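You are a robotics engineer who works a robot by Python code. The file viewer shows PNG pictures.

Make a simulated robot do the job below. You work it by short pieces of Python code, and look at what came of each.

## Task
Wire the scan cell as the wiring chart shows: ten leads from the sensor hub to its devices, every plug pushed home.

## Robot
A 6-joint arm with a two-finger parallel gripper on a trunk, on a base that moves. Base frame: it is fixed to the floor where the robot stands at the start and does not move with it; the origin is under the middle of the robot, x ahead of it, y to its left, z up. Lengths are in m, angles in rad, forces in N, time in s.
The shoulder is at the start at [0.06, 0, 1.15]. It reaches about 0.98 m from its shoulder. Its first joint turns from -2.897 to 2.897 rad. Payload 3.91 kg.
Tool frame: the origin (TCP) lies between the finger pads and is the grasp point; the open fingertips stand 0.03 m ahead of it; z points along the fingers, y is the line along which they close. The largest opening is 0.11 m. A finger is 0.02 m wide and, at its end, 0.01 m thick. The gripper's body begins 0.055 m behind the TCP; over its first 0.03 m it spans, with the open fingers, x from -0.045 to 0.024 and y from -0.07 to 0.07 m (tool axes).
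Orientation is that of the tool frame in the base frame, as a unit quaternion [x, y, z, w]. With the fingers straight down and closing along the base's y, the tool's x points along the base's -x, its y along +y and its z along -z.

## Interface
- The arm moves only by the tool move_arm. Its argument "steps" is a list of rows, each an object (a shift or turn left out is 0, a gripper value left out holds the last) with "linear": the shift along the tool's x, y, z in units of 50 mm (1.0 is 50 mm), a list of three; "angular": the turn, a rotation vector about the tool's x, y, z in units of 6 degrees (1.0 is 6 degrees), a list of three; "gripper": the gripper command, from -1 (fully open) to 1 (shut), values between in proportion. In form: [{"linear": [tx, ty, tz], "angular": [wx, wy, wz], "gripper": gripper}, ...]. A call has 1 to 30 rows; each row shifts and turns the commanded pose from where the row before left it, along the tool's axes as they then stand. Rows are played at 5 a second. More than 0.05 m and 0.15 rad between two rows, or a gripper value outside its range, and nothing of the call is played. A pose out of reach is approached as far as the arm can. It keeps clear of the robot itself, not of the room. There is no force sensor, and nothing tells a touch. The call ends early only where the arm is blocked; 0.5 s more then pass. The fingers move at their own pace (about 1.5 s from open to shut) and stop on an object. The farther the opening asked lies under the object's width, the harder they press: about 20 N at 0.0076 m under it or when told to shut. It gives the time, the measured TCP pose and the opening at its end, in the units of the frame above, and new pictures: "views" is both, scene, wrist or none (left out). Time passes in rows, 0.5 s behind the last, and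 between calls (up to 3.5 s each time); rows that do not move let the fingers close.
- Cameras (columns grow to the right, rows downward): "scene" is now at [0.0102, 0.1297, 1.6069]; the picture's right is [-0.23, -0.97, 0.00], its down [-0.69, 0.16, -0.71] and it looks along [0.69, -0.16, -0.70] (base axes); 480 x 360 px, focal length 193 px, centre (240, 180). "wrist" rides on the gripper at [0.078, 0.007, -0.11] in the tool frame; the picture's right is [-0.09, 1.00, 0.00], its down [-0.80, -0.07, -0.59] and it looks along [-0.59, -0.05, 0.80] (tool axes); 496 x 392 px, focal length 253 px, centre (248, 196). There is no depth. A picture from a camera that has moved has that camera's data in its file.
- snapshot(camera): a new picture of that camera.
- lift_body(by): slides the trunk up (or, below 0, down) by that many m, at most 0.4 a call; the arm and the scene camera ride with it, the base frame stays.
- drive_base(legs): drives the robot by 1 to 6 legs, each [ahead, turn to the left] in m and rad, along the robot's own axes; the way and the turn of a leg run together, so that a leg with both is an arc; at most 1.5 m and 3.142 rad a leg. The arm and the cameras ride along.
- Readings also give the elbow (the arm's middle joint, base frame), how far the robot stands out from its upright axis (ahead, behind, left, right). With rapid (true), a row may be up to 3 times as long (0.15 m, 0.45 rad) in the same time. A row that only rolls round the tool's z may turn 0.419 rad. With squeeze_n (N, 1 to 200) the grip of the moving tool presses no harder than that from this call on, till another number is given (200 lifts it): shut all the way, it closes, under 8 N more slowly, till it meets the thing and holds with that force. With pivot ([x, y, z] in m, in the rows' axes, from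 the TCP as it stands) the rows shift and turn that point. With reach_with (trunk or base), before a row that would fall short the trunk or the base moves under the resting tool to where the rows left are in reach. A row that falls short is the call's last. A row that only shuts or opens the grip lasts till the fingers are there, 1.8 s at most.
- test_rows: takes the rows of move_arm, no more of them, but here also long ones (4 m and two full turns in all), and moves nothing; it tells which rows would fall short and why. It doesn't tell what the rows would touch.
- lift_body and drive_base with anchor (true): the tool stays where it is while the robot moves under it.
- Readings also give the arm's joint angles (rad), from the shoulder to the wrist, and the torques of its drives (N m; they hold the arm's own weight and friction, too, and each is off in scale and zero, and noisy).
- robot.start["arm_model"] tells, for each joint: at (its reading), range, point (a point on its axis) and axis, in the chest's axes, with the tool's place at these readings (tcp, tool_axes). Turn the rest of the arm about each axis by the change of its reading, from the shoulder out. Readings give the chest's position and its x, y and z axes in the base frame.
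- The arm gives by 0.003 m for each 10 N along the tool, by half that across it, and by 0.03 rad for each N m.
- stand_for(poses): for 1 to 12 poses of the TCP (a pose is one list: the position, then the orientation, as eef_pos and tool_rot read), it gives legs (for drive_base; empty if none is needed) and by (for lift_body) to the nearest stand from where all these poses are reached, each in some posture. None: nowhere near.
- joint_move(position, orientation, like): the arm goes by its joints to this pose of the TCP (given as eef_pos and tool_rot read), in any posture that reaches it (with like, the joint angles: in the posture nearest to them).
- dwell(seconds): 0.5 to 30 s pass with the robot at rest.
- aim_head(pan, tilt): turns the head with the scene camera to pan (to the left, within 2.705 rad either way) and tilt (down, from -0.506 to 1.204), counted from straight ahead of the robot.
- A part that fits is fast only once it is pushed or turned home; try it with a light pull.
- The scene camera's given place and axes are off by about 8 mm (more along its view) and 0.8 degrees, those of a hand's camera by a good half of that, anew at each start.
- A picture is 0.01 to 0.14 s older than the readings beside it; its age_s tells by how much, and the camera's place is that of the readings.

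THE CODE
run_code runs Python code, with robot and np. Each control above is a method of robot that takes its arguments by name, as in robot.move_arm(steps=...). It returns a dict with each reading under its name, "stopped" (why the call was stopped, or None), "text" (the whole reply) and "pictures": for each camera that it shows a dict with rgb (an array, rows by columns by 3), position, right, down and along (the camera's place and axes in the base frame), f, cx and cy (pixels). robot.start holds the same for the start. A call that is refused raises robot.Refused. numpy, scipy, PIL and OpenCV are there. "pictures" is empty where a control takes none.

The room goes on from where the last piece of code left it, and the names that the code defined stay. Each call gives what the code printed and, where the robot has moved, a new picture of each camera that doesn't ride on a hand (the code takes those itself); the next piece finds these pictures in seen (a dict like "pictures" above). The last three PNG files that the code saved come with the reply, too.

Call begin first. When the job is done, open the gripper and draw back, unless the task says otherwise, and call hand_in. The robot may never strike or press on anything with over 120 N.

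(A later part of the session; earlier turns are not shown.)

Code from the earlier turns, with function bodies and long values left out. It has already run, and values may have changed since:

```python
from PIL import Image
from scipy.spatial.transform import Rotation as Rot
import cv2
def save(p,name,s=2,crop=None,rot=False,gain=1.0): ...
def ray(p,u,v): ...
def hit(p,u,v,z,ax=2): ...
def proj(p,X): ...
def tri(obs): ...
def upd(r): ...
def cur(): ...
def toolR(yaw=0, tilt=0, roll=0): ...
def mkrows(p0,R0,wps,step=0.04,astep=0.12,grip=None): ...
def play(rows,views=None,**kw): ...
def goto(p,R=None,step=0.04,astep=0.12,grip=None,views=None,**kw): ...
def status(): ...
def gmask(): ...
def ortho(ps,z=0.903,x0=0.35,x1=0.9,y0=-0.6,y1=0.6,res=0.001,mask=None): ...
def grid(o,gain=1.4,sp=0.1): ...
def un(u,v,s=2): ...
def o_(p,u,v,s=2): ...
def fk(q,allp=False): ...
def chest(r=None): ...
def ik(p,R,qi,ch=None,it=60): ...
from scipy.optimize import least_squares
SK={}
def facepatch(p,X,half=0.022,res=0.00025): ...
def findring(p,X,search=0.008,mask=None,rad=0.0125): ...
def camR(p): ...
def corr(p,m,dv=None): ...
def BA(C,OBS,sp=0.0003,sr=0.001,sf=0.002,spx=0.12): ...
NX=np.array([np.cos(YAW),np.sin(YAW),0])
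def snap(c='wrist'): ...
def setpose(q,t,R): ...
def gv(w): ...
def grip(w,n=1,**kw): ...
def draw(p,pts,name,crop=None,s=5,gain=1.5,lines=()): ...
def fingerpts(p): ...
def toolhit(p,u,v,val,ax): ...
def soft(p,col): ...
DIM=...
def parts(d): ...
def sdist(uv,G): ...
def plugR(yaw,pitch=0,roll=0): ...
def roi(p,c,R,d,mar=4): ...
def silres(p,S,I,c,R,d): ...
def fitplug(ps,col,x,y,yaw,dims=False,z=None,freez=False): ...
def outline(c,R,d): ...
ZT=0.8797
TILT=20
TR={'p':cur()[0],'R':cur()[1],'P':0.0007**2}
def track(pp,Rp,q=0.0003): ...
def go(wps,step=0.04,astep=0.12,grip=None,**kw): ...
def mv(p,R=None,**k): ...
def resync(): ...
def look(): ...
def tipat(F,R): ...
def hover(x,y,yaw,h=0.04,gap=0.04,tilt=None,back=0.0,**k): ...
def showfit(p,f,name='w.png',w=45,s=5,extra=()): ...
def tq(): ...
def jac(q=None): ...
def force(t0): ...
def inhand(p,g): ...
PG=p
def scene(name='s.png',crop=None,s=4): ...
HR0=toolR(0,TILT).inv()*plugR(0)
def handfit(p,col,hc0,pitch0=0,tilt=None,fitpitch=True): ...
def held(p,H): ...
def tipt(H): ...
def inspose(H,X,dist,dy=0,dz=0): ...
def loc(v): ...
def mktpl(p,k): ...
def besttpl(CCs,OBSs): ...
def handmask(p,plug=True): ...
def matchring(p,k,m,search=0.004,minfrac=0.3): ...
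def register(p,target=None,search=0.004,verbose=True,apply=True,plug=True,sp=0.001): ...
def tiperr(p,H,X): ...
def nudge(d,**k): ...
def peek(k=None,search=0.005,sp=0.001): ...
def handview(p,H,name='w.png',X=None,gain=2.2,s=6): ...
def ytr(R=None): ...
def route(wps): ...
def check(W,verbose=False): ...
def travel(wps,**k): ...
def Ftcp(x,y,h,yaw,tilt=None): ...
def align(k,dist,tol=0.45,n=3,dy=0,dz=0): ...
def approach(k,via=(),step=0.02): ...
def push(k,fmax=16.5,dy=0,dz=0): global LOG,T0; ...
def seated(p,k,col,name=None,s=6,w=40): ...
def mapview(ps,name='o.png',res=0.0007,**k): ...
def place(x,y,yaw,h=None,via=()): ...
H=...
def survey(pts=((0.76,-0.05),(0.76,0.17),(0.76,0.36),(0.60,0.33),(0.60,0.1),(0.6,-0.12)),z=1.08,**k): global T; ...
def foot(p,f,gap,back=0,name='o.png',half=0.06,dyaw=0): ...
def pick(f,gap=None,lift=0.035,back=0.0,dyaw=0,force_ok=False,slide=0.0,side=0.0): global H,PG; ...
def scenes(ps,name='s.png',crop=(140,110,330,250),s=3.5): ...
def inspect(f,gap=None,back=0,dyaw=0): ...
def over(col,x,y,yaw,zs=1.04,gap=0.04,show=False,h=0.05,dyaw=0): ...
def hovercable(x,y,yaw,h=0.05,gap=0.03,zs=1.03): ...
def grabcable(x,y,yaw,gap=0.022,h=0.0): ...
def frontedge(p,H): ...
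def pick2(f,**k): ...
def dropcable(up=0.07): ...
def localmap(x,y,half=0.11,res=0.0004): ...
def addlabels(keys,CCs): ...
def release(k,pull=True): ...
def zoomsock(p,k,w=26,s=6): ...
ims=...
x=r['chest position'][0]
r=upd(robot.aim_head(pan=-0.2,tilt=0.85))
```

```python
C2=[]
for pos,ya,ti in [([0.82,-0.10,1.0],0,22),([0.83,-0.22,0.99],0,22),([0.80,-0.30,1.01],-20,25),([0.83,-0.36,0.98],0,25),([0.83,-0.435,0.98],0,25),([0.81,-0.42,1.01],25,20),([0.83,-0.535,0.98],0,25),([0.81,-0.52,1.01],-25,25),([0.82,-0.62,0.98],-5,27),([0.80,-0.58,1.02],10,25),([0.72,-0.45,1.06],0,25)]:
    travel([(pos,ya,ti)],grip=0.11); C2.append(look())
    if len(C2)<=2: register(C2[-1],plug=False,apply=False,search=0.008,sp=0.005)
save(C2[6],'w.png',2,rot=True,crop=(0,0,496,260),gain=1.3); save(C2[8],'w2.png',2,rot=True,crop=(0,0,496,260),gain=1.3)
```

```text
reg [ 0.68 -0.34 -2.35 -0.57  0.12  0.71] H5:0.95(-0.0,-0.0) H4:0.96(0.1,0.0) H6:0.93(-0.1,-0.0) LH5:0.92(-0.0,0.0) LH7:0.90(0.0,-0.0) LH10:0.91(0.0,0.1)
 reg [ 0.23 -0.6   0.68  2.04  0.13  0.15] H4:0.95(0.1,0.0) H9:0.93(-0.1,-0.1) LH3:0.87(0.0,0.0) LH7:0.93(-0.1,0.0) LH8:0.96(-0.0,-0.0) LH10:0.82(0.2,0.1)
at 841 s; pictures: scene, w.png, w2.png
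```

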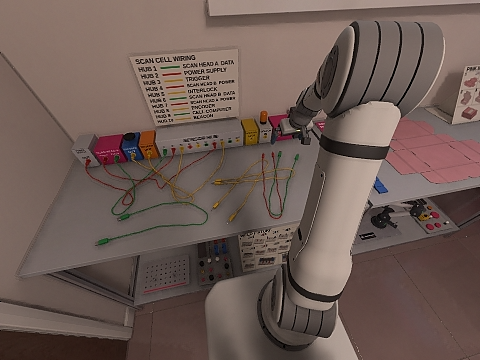

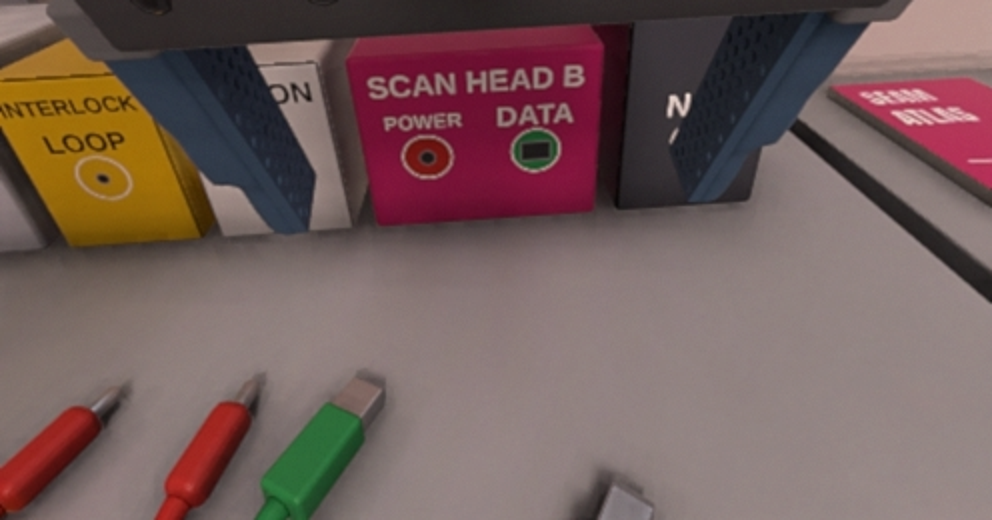

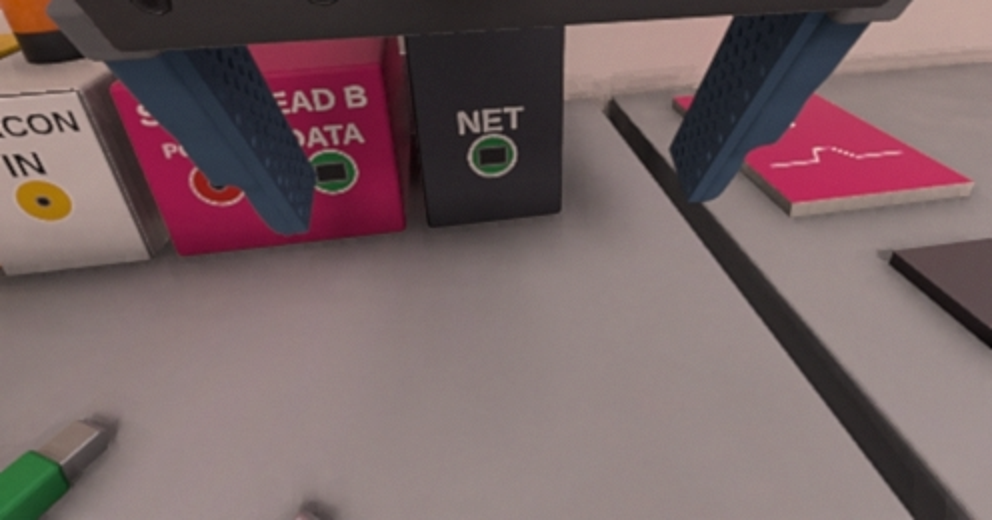

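```python
NEW=['Int','Bea','Bpow','Bdat','Net']
for k,y in zip(NEW,(-0.3605,-0.434,-0.509,-0.559,-0.634)): SK[k]=np.array([0.9305+0.0317*y,y,0.9194])
O2=[]
for i,p in enumerate(C2):
    m=handmask(p,False);s=''
    for k in NEW:
        if np.linalg.norm(SK[k]-p['position'])>0.4: continue
        f_=findring(p,SK[k],search=0.005,mask=m)
        if f_ and f_[1]<0.15: O2.append((i,k,f_[0]));s+=' %s(%.2f)'%(k,f_[1])
    for k in ('H4','H5','H6','H9','H10'):
        if np.linalg.norm(SK[k]-p['position'])>0.33: continue
        r=matchring(p,k,m,0.005,0.9)
        if r and r[1]>0.8: O2.append((i,k,r[0]));s+=' '+k
    print(i,s)
n=len(C2)
def un2(x):
    P=dict(SK);P.update(zip(NEW,np.array([SK[k] for k in NEW])+x[:15].reshape(5,3)*1e-3));D=x[15:].reshape(n,6)
    return P,[setpose(p,p['tcp']+d[:3]*1e-3,Rot.from_rotvec(d[3:]*1e-3)*p['R']) for p,d in zip(C2,D)],D
def res2(x):
    P,cs,D=un2(x);return np.r_[np.concatenate([proj(cs[i],P[k])-uv for i,k,uv in O2])/0.1,D[:,:3].ravel()/0.8,D[:,3:].ravel()/1.3,x[:15]/10]
s=least_squares(res2,np.zeros(15+6*n),loss='soft_l1',f_scale=2);P,CC2,D=un2(s.x)
print(s.x[:15].reshape(5,3),np.abs(s.fun[:2*len(O2)]).max()*0.1,D.mean(0),D.std(0))
for k in NEW: SK[k]=P[k];print(k,SK[k])
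besttpl(CC2,[o for o in O2 if o[1] in NEW]); addlabels(NEW,CC2)
```

```text
0  H4 H5 H6
1  Bea(0.01) H4 H9
2  Int(0.07) Bea(0.01)
3  Int(0.05) Bdat(0.01)
4  Bea(0.02) Net(0.01) H9
5  Int(0.09) Bea(0.02) Bdat(0.02)
6  Int(0.03) Bpow(0.02) Bdat(0.04)
7  Bea(0.01) Bpow(0.03) Bdat(0.02) Net(0.01)
8  Bea(0.01) Net(0.02)
9  Int(0.05) Bpow(0.04) Bdat(0.03) Net(0.02)
10  Int(0.08) Bea(0.01) Bpow(0.03) Bdat(0.04)
[[ 0.0452  0.3063 -0.115 ]
 [-0.2381  0.0131  0.2422]
 [ 0.1769  2.4018  0.0114]
 [ 0.1259  2.4957  0.0602]
 [-0.1371  2.9211  0.1631]] 0.07572509503930291 [-0.0293 -0.0101  0.0542  0.3075 -0.0314 -0.0773] [0.2012 0.5687 0.7185 0.8889 0.1412 0.6102]
Int [ 0.9191 -0.3602  0.9193]
Bea [ 0.9165 -0.434   0.9196]
Bpow [ 0.9145 -0.5066  0.9194]
Bdat [ 0.9129 -0.5565  0.9195]
Net [ 0.9103 -0.6311  0.9196]
at 841 s; pictures: none, as the robot has not moved
```

```python
travel([([0.76,-0.5,1.02],0,0)]);T=[look()]
for x,y,t in ((0.78,-0.36,0),(0.74,-0.2,0),(0.66,-0.2,-10),(0.66,-0.38,-10),(0.56,-0.36,-15),(0.56,-0.18,-15)):
    travel([([x,y,1.0],0,t)]);T.append(look())
mapview(T,res=0.00045,x0=0.44,x1=0.88,y0=-0.6,y1=-0.06)
```

```text
at 851 s; pictures: scene, o.png
```

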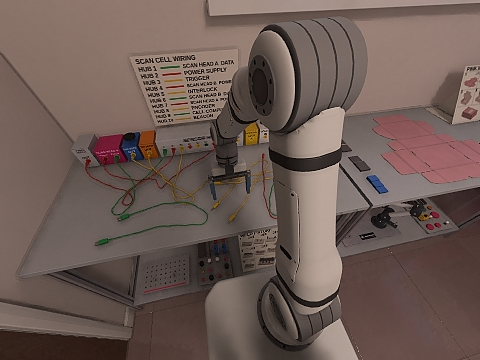

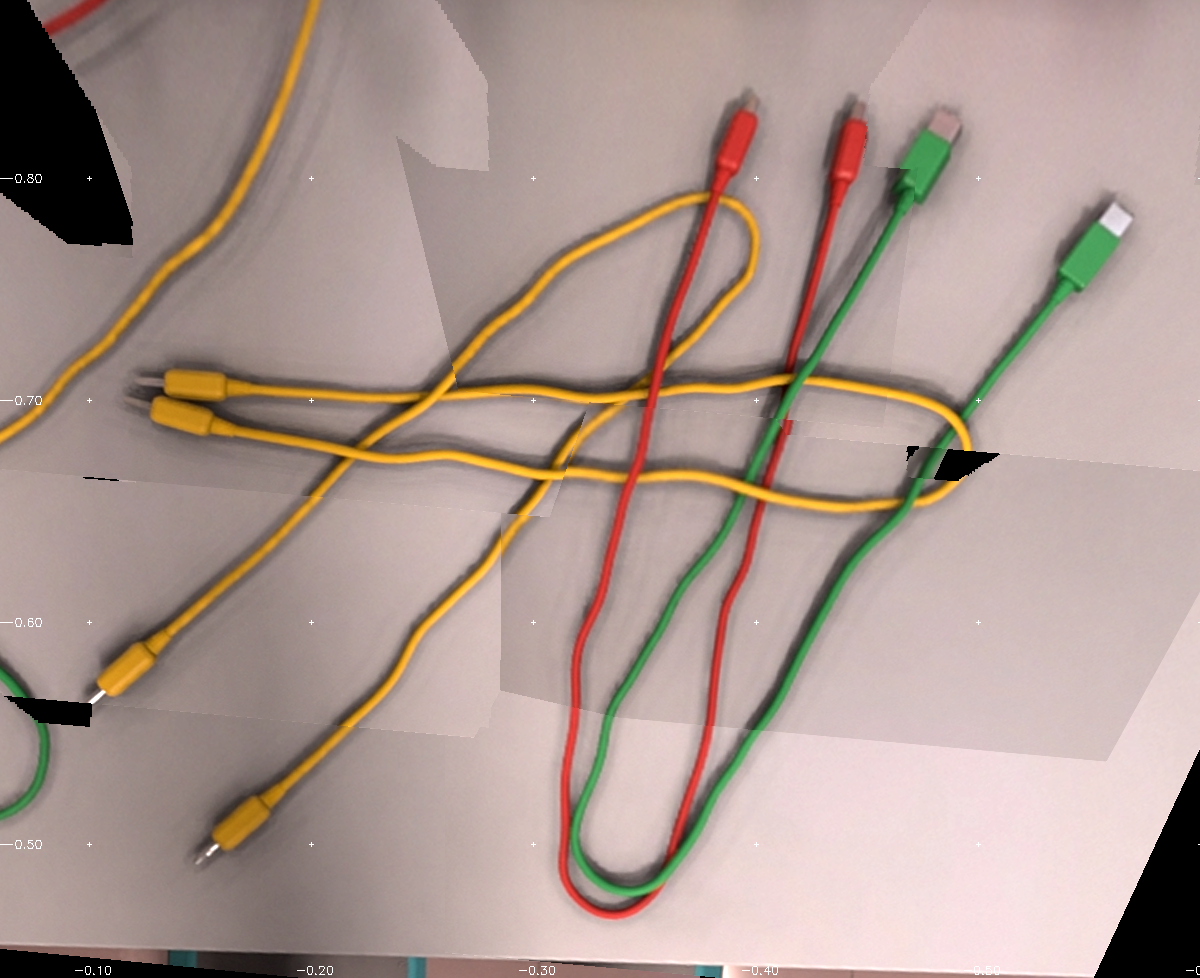

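```python
p=hovercable(0.562,-0.409,-32,gap=0.026)
```

```text
at 853 s; pictures: scene, o.png
```

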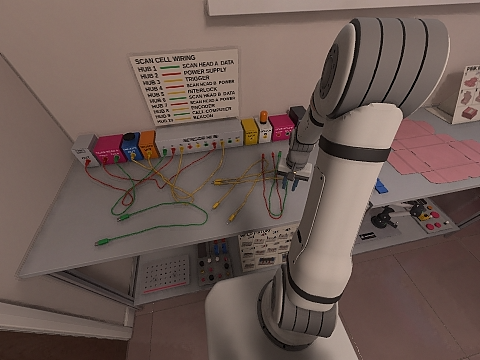

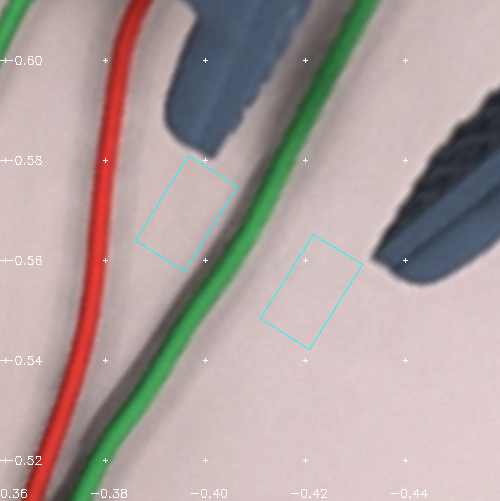

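```python
if grabcable(0.562,-0.408,-31,gap=0.018):
    travel([(Ftcp(0.53,-0.42,0.04,-20,0),-20,0),(Ftcp(0.44,-0.48,0.14,0,0),0,0)],step=0.012); a=snap('scene')
    travel([(Ftcp(0.47,-0.58,0.30,0,0),0,0)],step=0.012); b=snap('scene')
    scenes([a,b],crop=(190,125,340,245),s=4.5)
```

```text
cable gap 0.0037 Fz -0.3
at 865 s; pictures: scene, s.png
```

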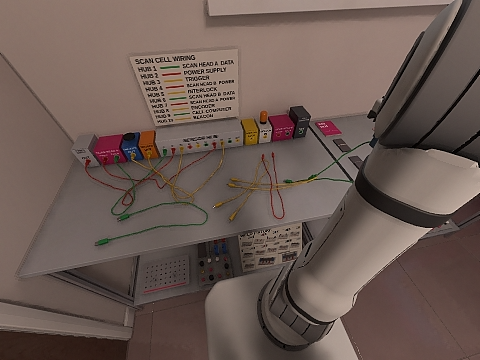

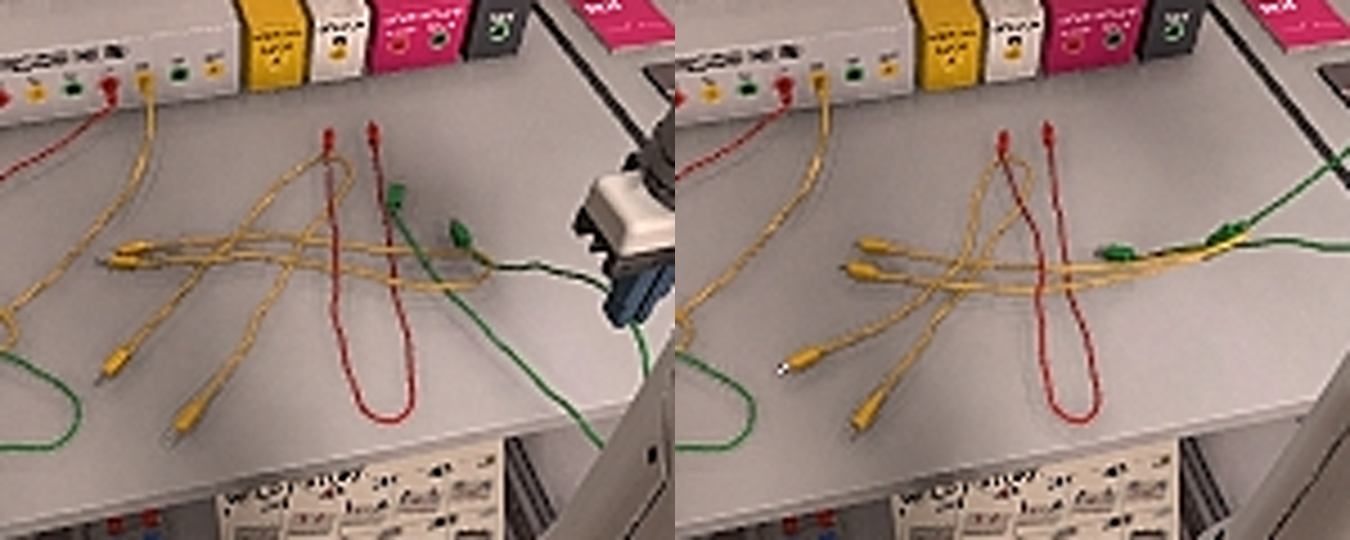

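```python
travel([(Ftcp(0.58,-0.58,0.43,0,10),0,10)],step=0.012); a=snap('scene')
travel([(Ftcp(0.64,-0.58,0.57,0,30),0,30)],step=0.012); upd(robot.dwell(seconds=1)); b=snap('scene')
scenes([a,b],crop=(200,100,350,230),s=4.5)
```

```text
at 872 s; pictures: scene, s.png
```

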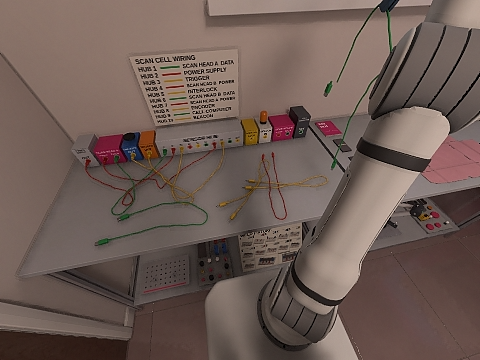

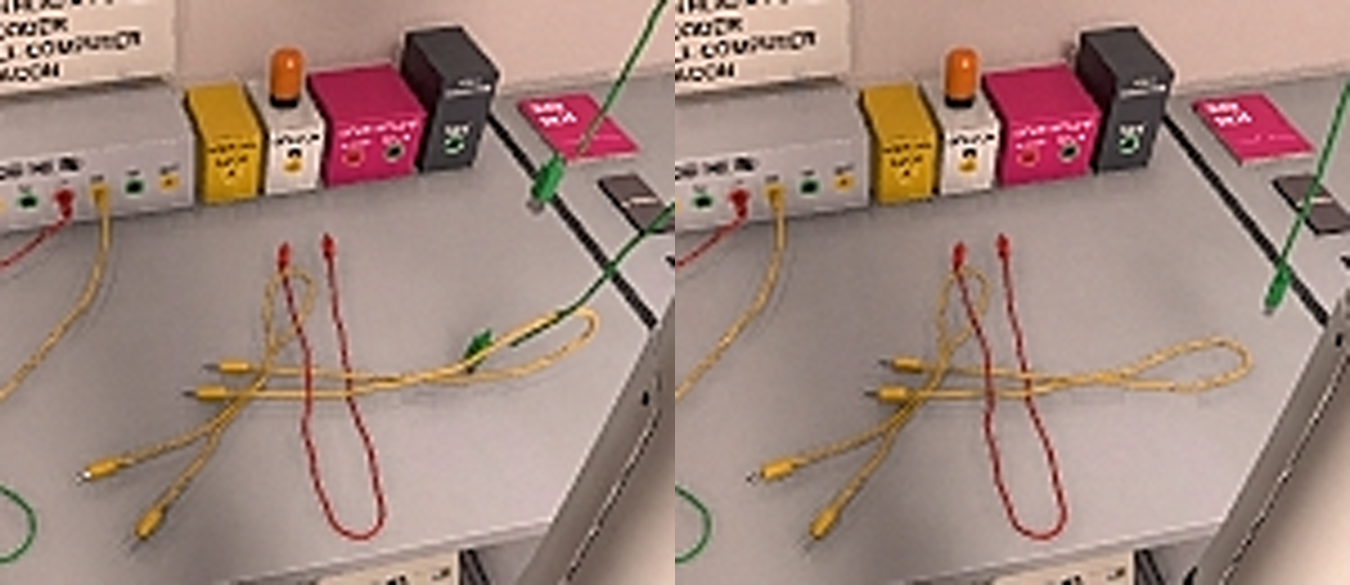

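```python
travel([(Ftcp(0.78,-0.57,0.52,0,45),0,45)],step=0.01); upd(robot.dwell(seconds=2))
travel([(Ftcp(0.80,-0.60,0.40,0,35),0,35),(Ftcp(0.78,-0.62,0.24,0,20),0,20),(Ftcp(0.66,-0.64,0.08,0,5),0,5),(Ftcp(0.585,-0.645,0.02,0,0),0,0)],step=0.012)
dropcable()
survey(pts=((0.6,-0.55),(0.74,-0.55),(0.76,-0.33),(0.58,-0.28)),z=1.06,x0=0.42,x1=0.93,y0=-0.76,y1=-0.08,res=0.0006)
```

```text
off target by 0.0044 [0.0013 0.0039 0.0017]
at 900 s; pictures: scene, o.png
```

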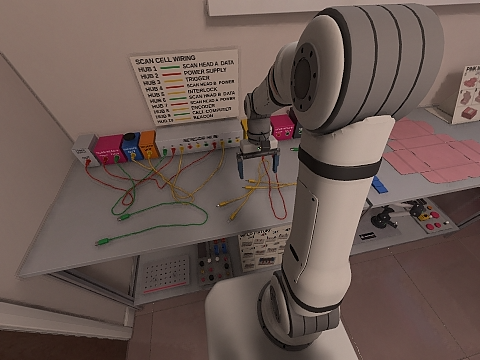

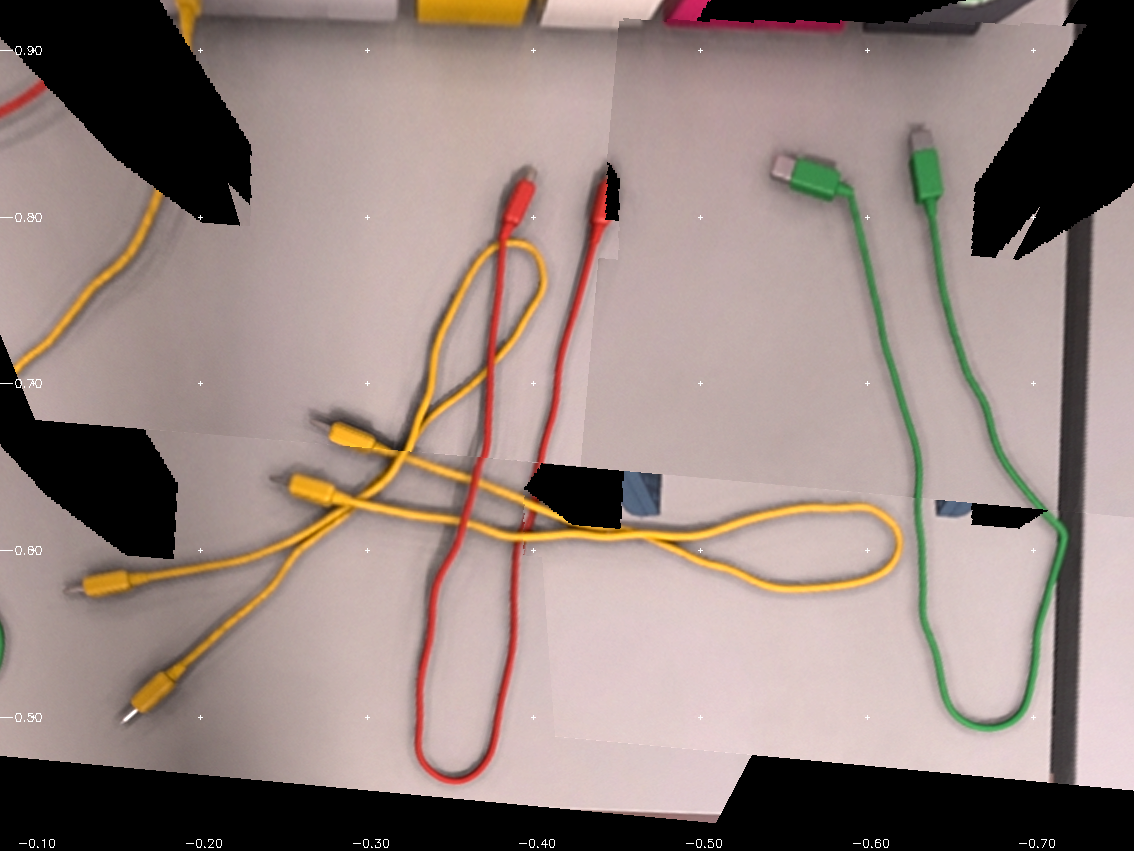

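```python
f=over('y',0.638,-0.267,72); inspect(f)
```

```text
fit [ 0.6361 -0.2685  0.8857] yaw 69.6 rms 0.13 q [0.171, 0.38, 0.0, 2.124, 0.569, 0.686, -1.923]
at 903 s; pictures: scene, o.png
```

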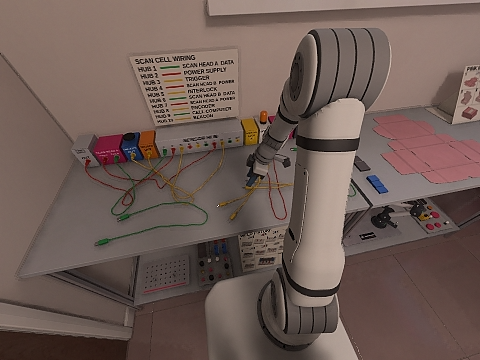

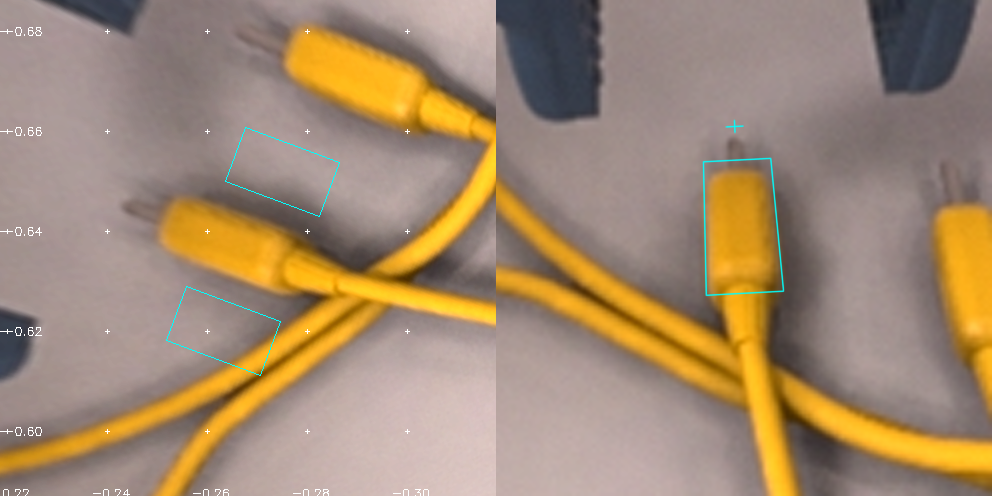

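```python
r=pick(f,gap=0.02,back=0.008,slide=0.006,lift=0.03)
if r:
    travel([([0.66,-0.05,1.0],80,20)],step=0.015); a=snap('scene')
    travel([([0.68,0.17,1.10],80,20)],step=0.015); b=snap('scene')
    scenes([a,b],crop=(190,125,340,245),s=4.5)
```

```text
grasp h 0.0033 s -0.0088 gap 0.0110 Fz -0.1
at 917 s; pictures: scene, w.png, s.png
```

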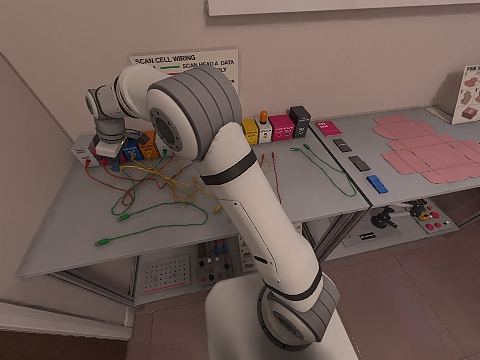

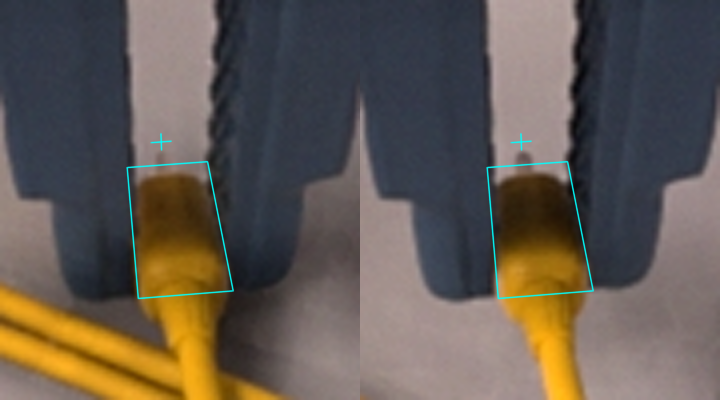

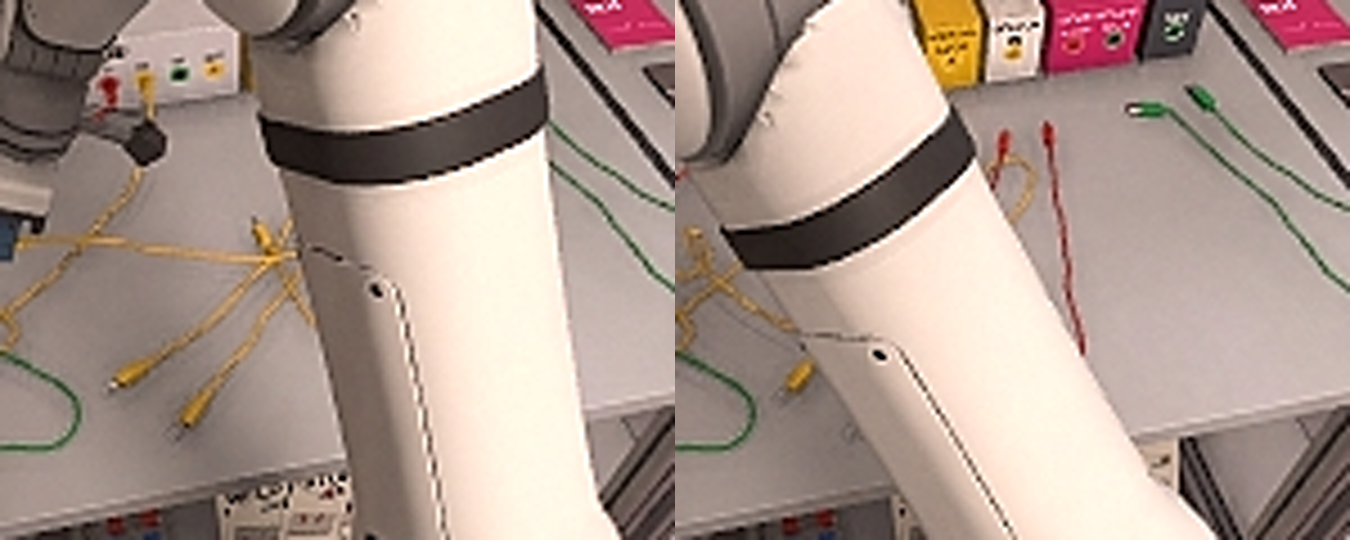

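```python
travel([([0.62,0.05,1.27],30,10),([0.60,-0.12,1.33],0,-8)],step=0.015)
p=look(); save(p,'w.png',2.6,rot=True,crop=(0,0,496,250),gain=1.5)
```

```text
at 924 s; pictures: scene, w.png
```

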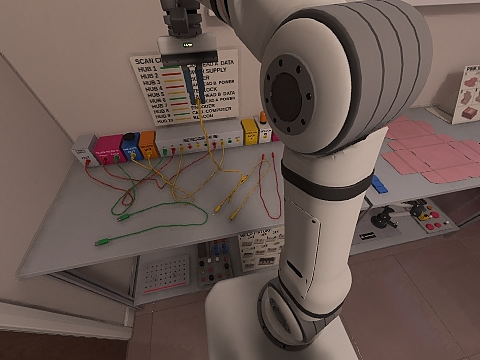

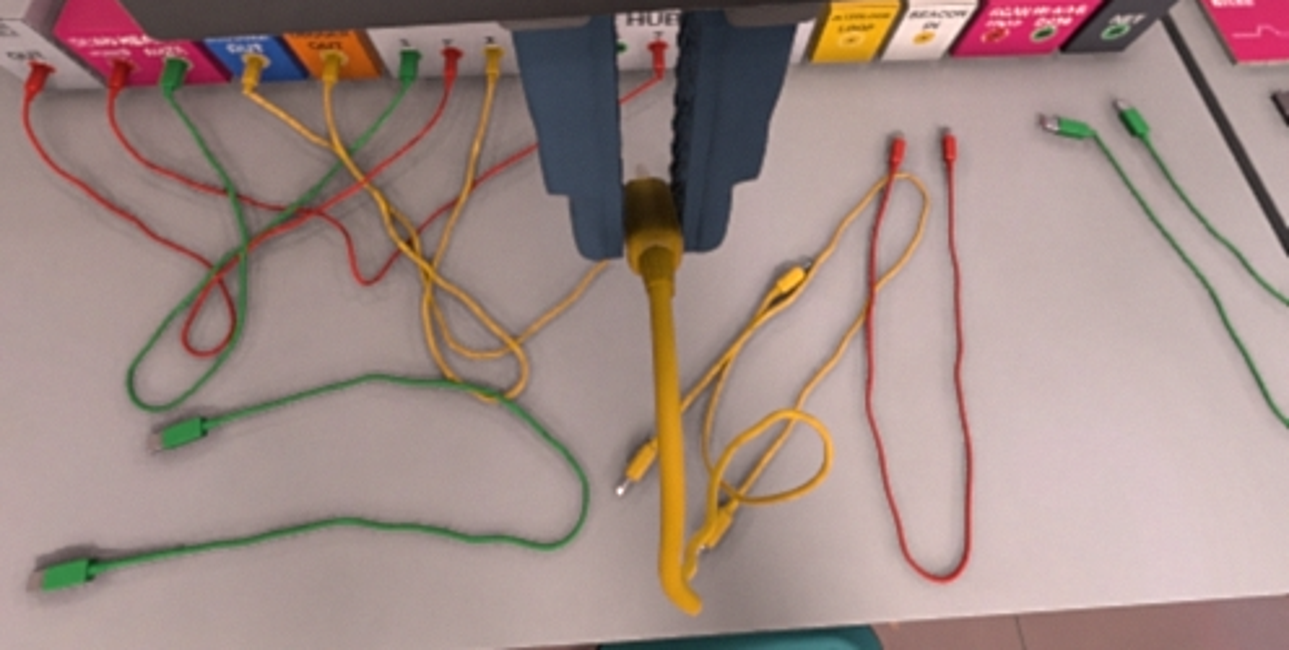

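```python
travel([([0.66,-0.16,1.52],0,45)],step=0.015); a=snap('scene')
travel([([0.68,-0.17,1.66],0,68)],step=0.01); upd(robot.dwell(seconds=2)); b=snap('scene')
scenes([a,b],crop=(170,90,310,240),s=4.5)
```

```text
at 933 s; pictures: scene, s.png
```

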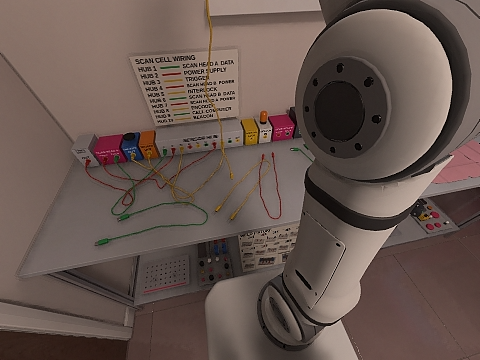

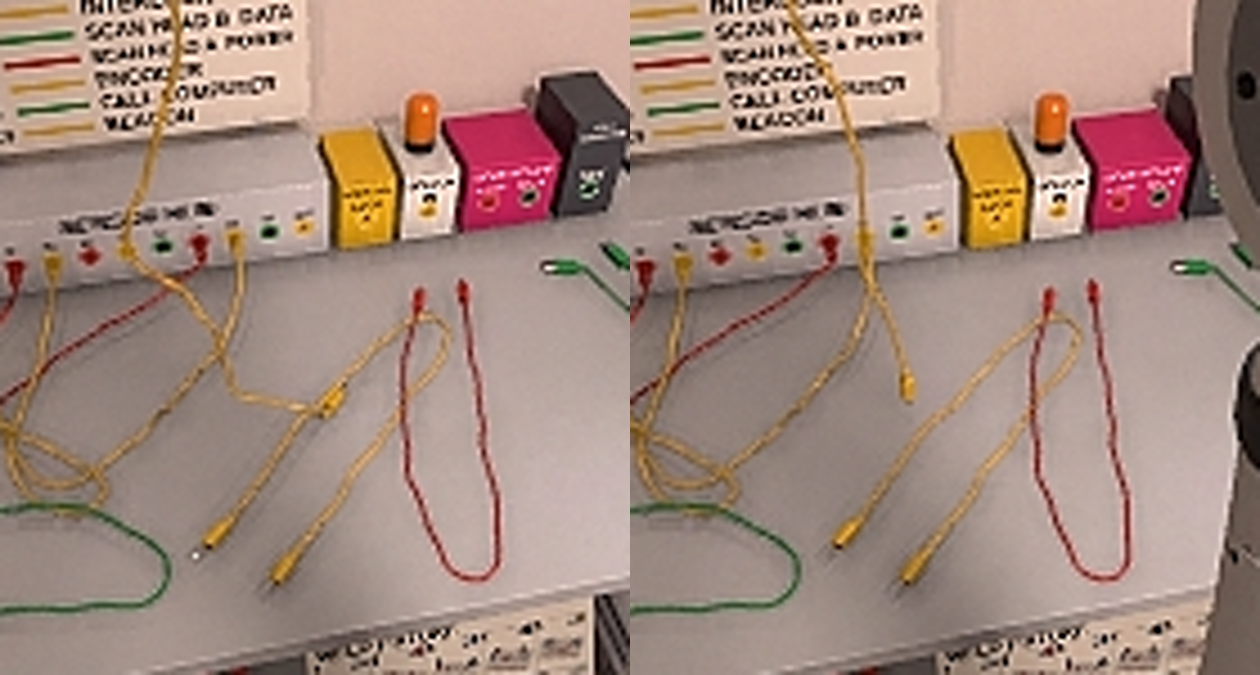

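```python
travel([([0.78,-0.26,1.655],0,72)],step=0.008); upd(robot.dwell(seconds=3))
travel([([0.76,-0.26,1.56],0,60),([0.62,-0.22,1.38],0,30),([0.60,-0.16,1.22],0,20)],step=0.012); a=snap('scene')
place(0.795,-0.085,0,via=[([0.74,-0.1,1.04],0,20)],h=0.0065)
f=over('y',0.787,-0.085,0); inspect(f); scenes([a,snap('scene')],crop=(170,110,310,240),s=4)
```

```text
fit [ 0.7858 -0.0857  0.8857] yaw -1.0 rms 0.07 q [-0.353, 0.583, 0.0, 1.759, -0.229, 0.476, 0.501]
at 960 s; pictures: scene, o.png, s.png
```

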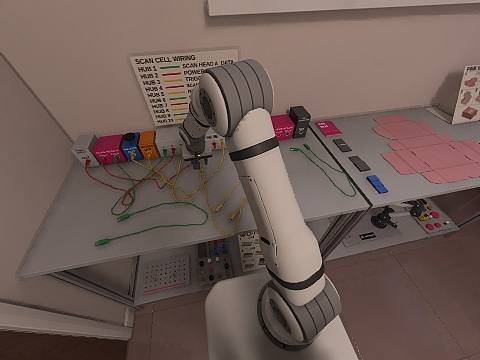

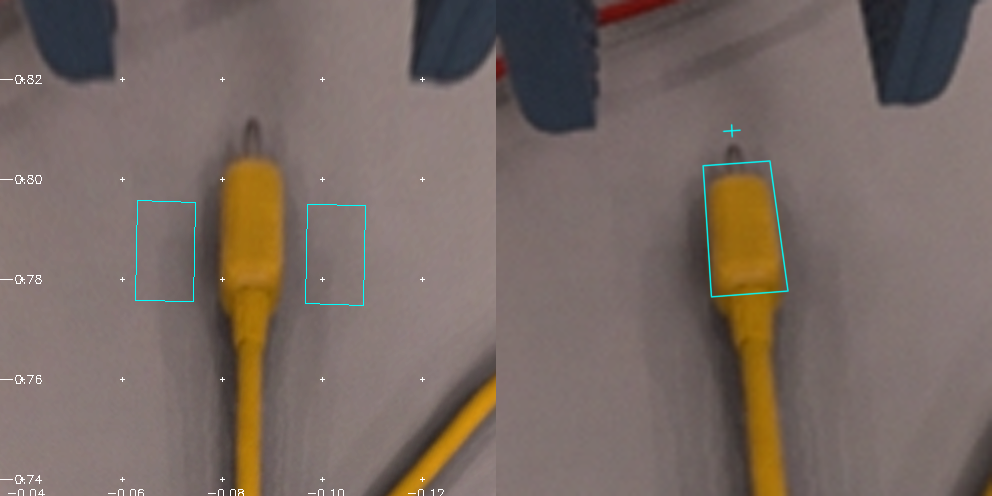

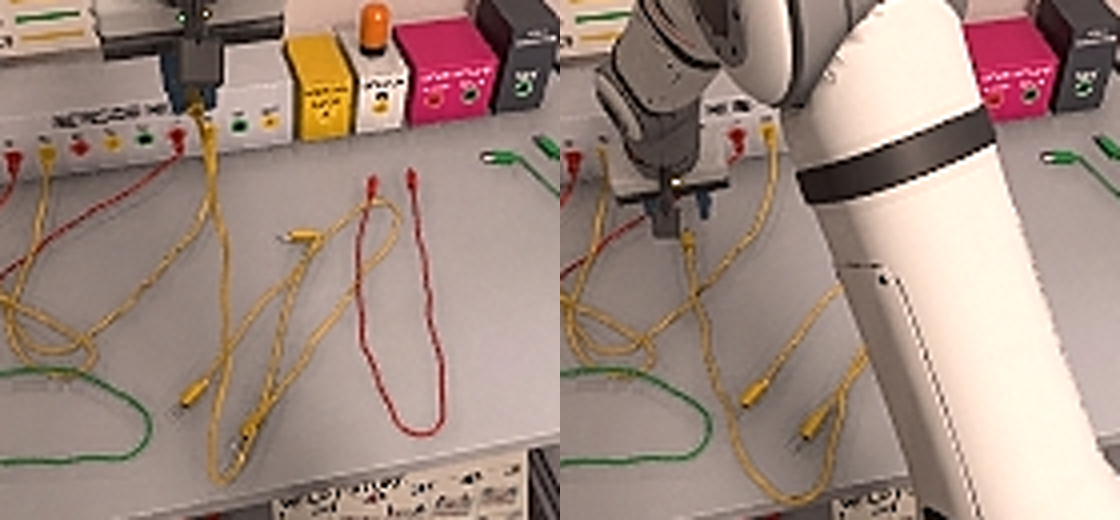

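```python
def fitpitch(ps,f):
    d=f['d'];Ss=[soft(p,f['col']) for p in ps]
    v0=np.r_[f['c']*1e3,f['yaw'],0.0]
    def U(v): return v[:3]*1e-3,plugR(v[3],v[4]),d
    v=v0.copy();sh=np.zeros(3)
    for mar in (6,3):
        Is=[roi(p,*U(v),mar) for p in ps]
        s=least_squares(lambda w:np.concatenate([silres(p,S,I,*U(v+w-1)) for p,S,I in zip(ps,Ss,Is)]),np.ones(5),loss='soft_l1',f_scale=0.3,diff_step=1e-2);v=v+s.x-1
    c,R,_=U(v);print('c',c,'yaw %.1f pitch %.1f rms %.2f'%(v[3],v[4],s.fun.std()))
    return dict(f,c=c,R=R,yaw=v[3],pitch=v[4])
def sideview(f,sgn=1):
    a=look();ya=f['yaw']+90*sgn;d=plugR(ya).apply([1,0,0]);c=f['c']-d*0.035
    travel([(Ftcp(c[0],c[1],0.055,ya,30),ya,30)],grip=0.09);b=look()
    g=fitpitch([a,b],f)
    Image.fromarray(np.hstack([showfit(q,g,None,w=40,s=6) for q in (a,b)])).save('o.png');return g
g=sideview(f)
```

```text
c [ 0.7865 -0.0856  0.8864] yaw -1.2 pitch -8.8 rms 0.08
at 963 s; pictures: scene, o.png
```

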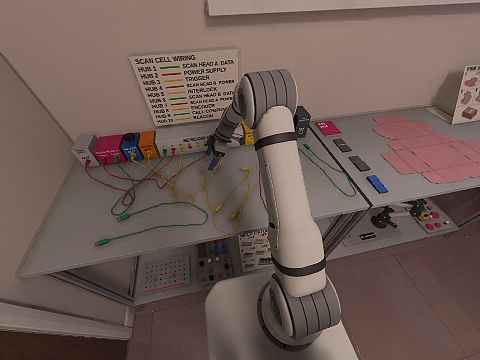

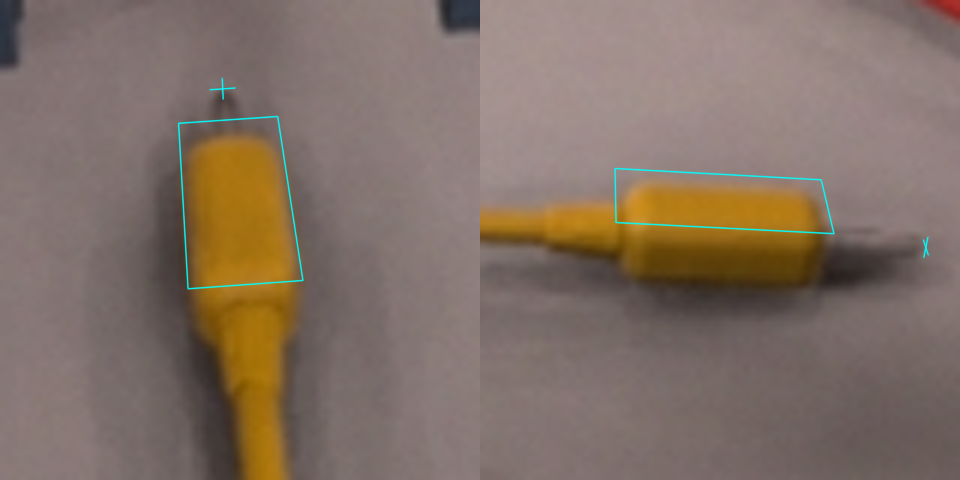

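```python
def pick3(f,gap=None,back=0.0,slide=0.0):
    global H,PG
    col=f['col'];d=DIM[col];gap=gap or d['W']+0.010;pt=f.get('pitch',0.0);tg=TILT+pt;ya=f['yaw']
    hg=0.01*np.sin(np.radians(tg))-0.001*np.cos(np.radians(tg))+0.0008
    zc=ZT+d['hz']*np.cos(np.radians(pt))+(d['L']/2-0.004)*abs(np.sin(np.radians(pt)))
    c=f['c'].copy();c[2]=zc;fw=plugR(ya).apply([1,0,0])
    def at(h,b): q=c+fw*b;return Ftcp(q[0],q[1],h,ya,tg)
    travel([(at(0.05,back+slide),ya,tg)],grip=gap);look();mv(at(0.02,back+slide),step=0.015);look();t0=tq()
    mv(at(hg+0.005,back+slide),step=0.006);look();mv(at(hg,back+slide),step=0.003)
    if slide: mv(at(hg,back),step=0.004)
    F=force(t0)
    if F[2]<-5: print('blocked',F);mv(TR['p']+[0,0,0.03],step=0.01);resync();return False
    look();upd(robot.move_arm(steps=[{'gripper':1}]+[{}]*4));PG=look()
    hc=PG['R'].inv().apply(c-PG['tcp']);hc[1]=-0.0001
    H=dict(col=col,d=d,hR=HR0,hc=hc);a=frontedge(PG,H)
    mv(TR['p']+[0,0,0.008],step=0.004);mv(TR['p']+[0,0,0.027],step=0.012);p=look();b=frontedge(p,H)
    print('hc',hc,'gap',PG['gap'],'Fz %.1f front edge %.1f -> %.1f'%(F[2],a,b))
    Image.fromarray(np.hstack([handview(q,H,None,s=4,gain=1.8) for q in(PG,p)])).save('w.png')
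    return abs(a-b)<1.0
if pick3(g): p=approach('H5')
```

```text
hc [-0.0012 -0.0001  0.0257] gap 0.0111 Fz 1.2 front edge 10.8 -> 10.4
aligned H5 [-14.8777   0.5794  -0.4373]
at 976 s; pictures: scene, w.png
```

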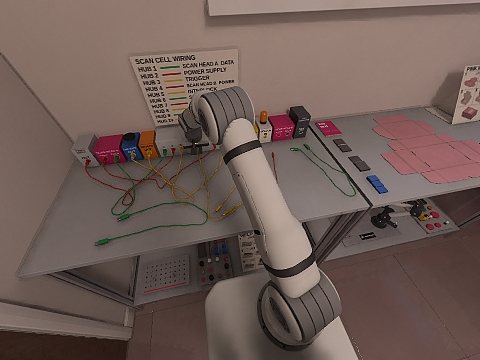

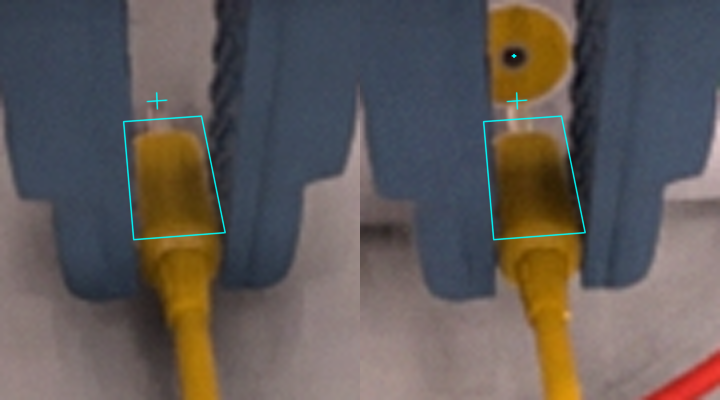

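```python
ok=push('H5'); print(ok)
if ok:
    release('H5'); survey(pts=((0.76,-0.15),(0.76,-0.38),(0.58,-0.36),(0.58,-0.13)),z=1.06,x0=0.42,x1=0.93,y0=-0.62,y1=0.05,res=0.0007)
```

```text
aligned H5 [-4.3047 -0.1961  0.1148]
-0.1/-2N 1.3/-1N 3.9/-3N 5.8/-1N 5.7/1N 7.9/1N 9.6/2N 10.7/5N 11.4/7N 12.4/10N 16.1/7N 16.5/10N 16.5/15N 16.8/15N 18.2/15N lat [ 0.0056 -0.8744] F [15.4075  0.1661  5.093 ]
True
pull -2.9 N, moved 0.3 mm
at 998 s; pictures: scene, w.png, o.png
```

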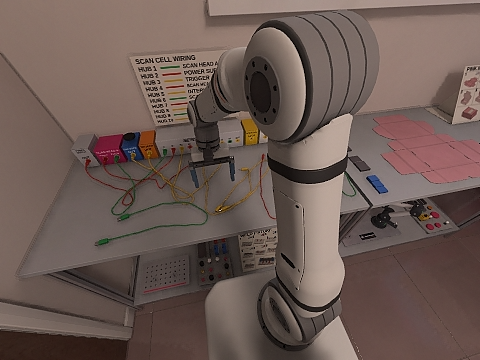

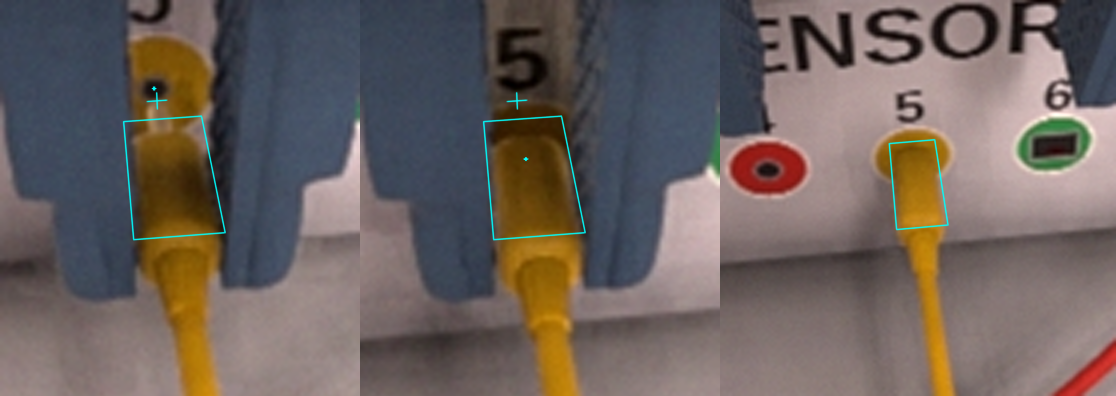

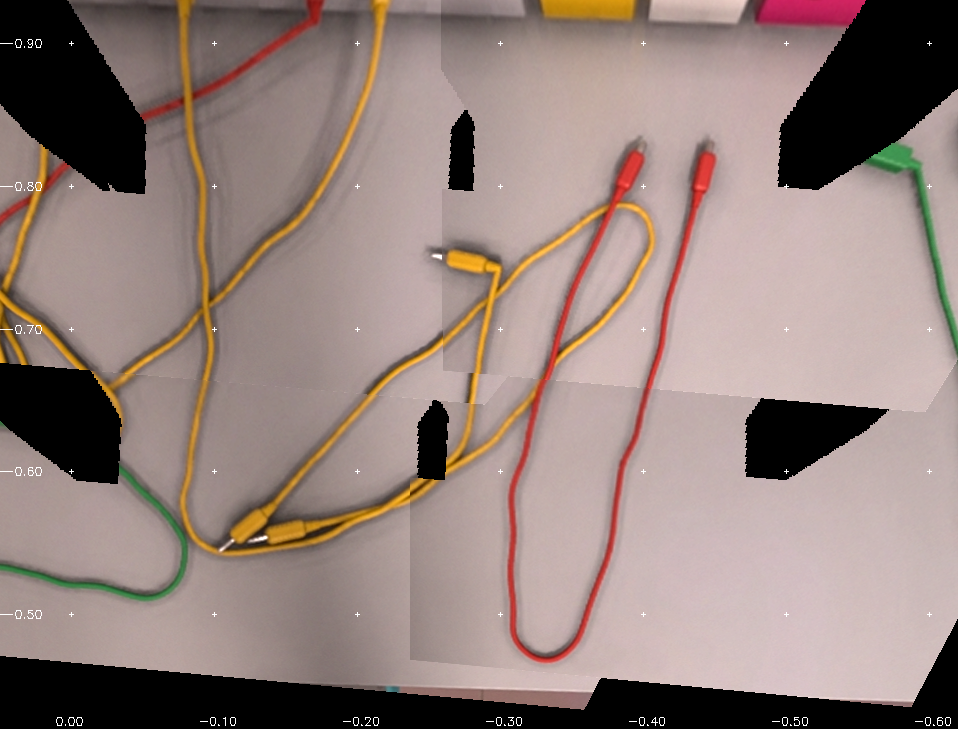

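```python
f=over('y',0.747,-0.277,80); inspect(f)
```

```text
fit [ 0.7477 -0.278   0.8857] yaw 78.0 rms 0.10 q [0.148, 0.607, 0.0, 1.717, 0.463, 0.878, -1.892]
at 1002 s; pictures: scene, o.png
```

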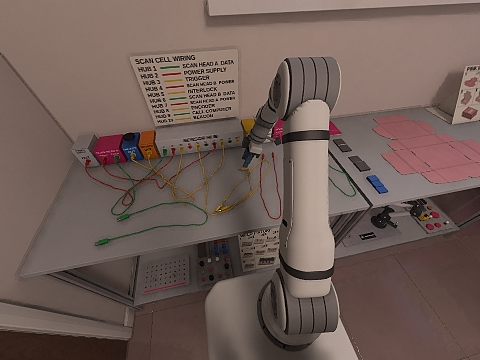

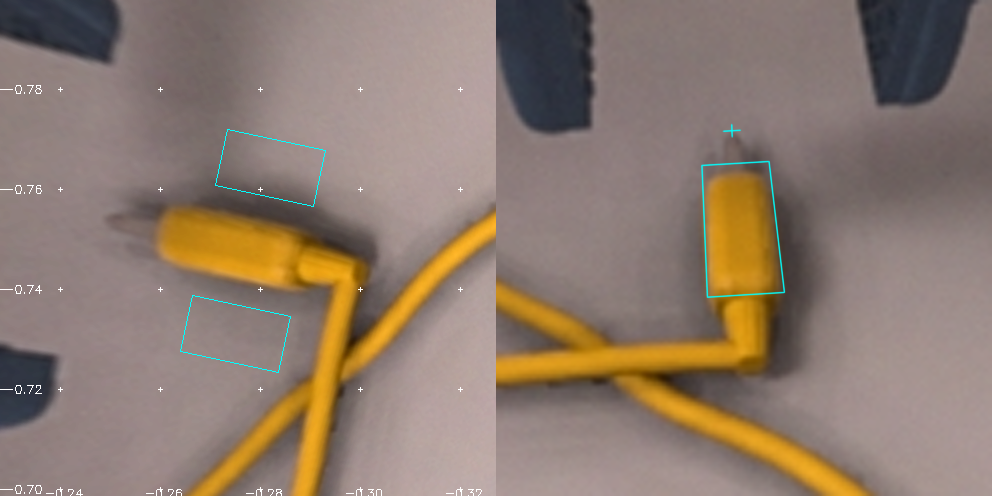

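```python
if pick2(f):
    p=approach('Int',via=[([0.72,-0.27,1.15],40,20),([0.76,-0.29,1.33],0,25),([0.83,-0.35,1.12],-2,20)])
```

```text
grasp h 0.0034 s 0.0002 gap 0.0110 Fz -1.1
front edge 12.4 -> 12.4
aligned Int [-14.0936   0.7612  -0.6904]
at 1019 s; pictures: scene, w.png
```

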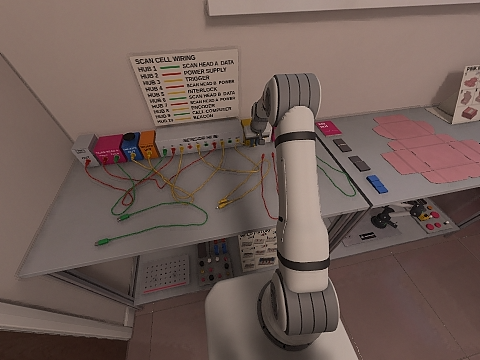

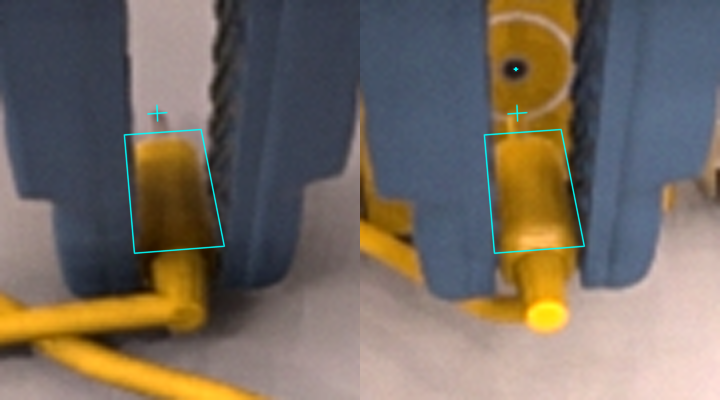

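```python
save(p,'w.png',2,rot=True,crop=(0,0,496,260),gain=1.4); scenes([snap('scene')],crop=(180,110,300,230),s=6)
```

```text
at 1020 s; pictures: w.png, s.png
```

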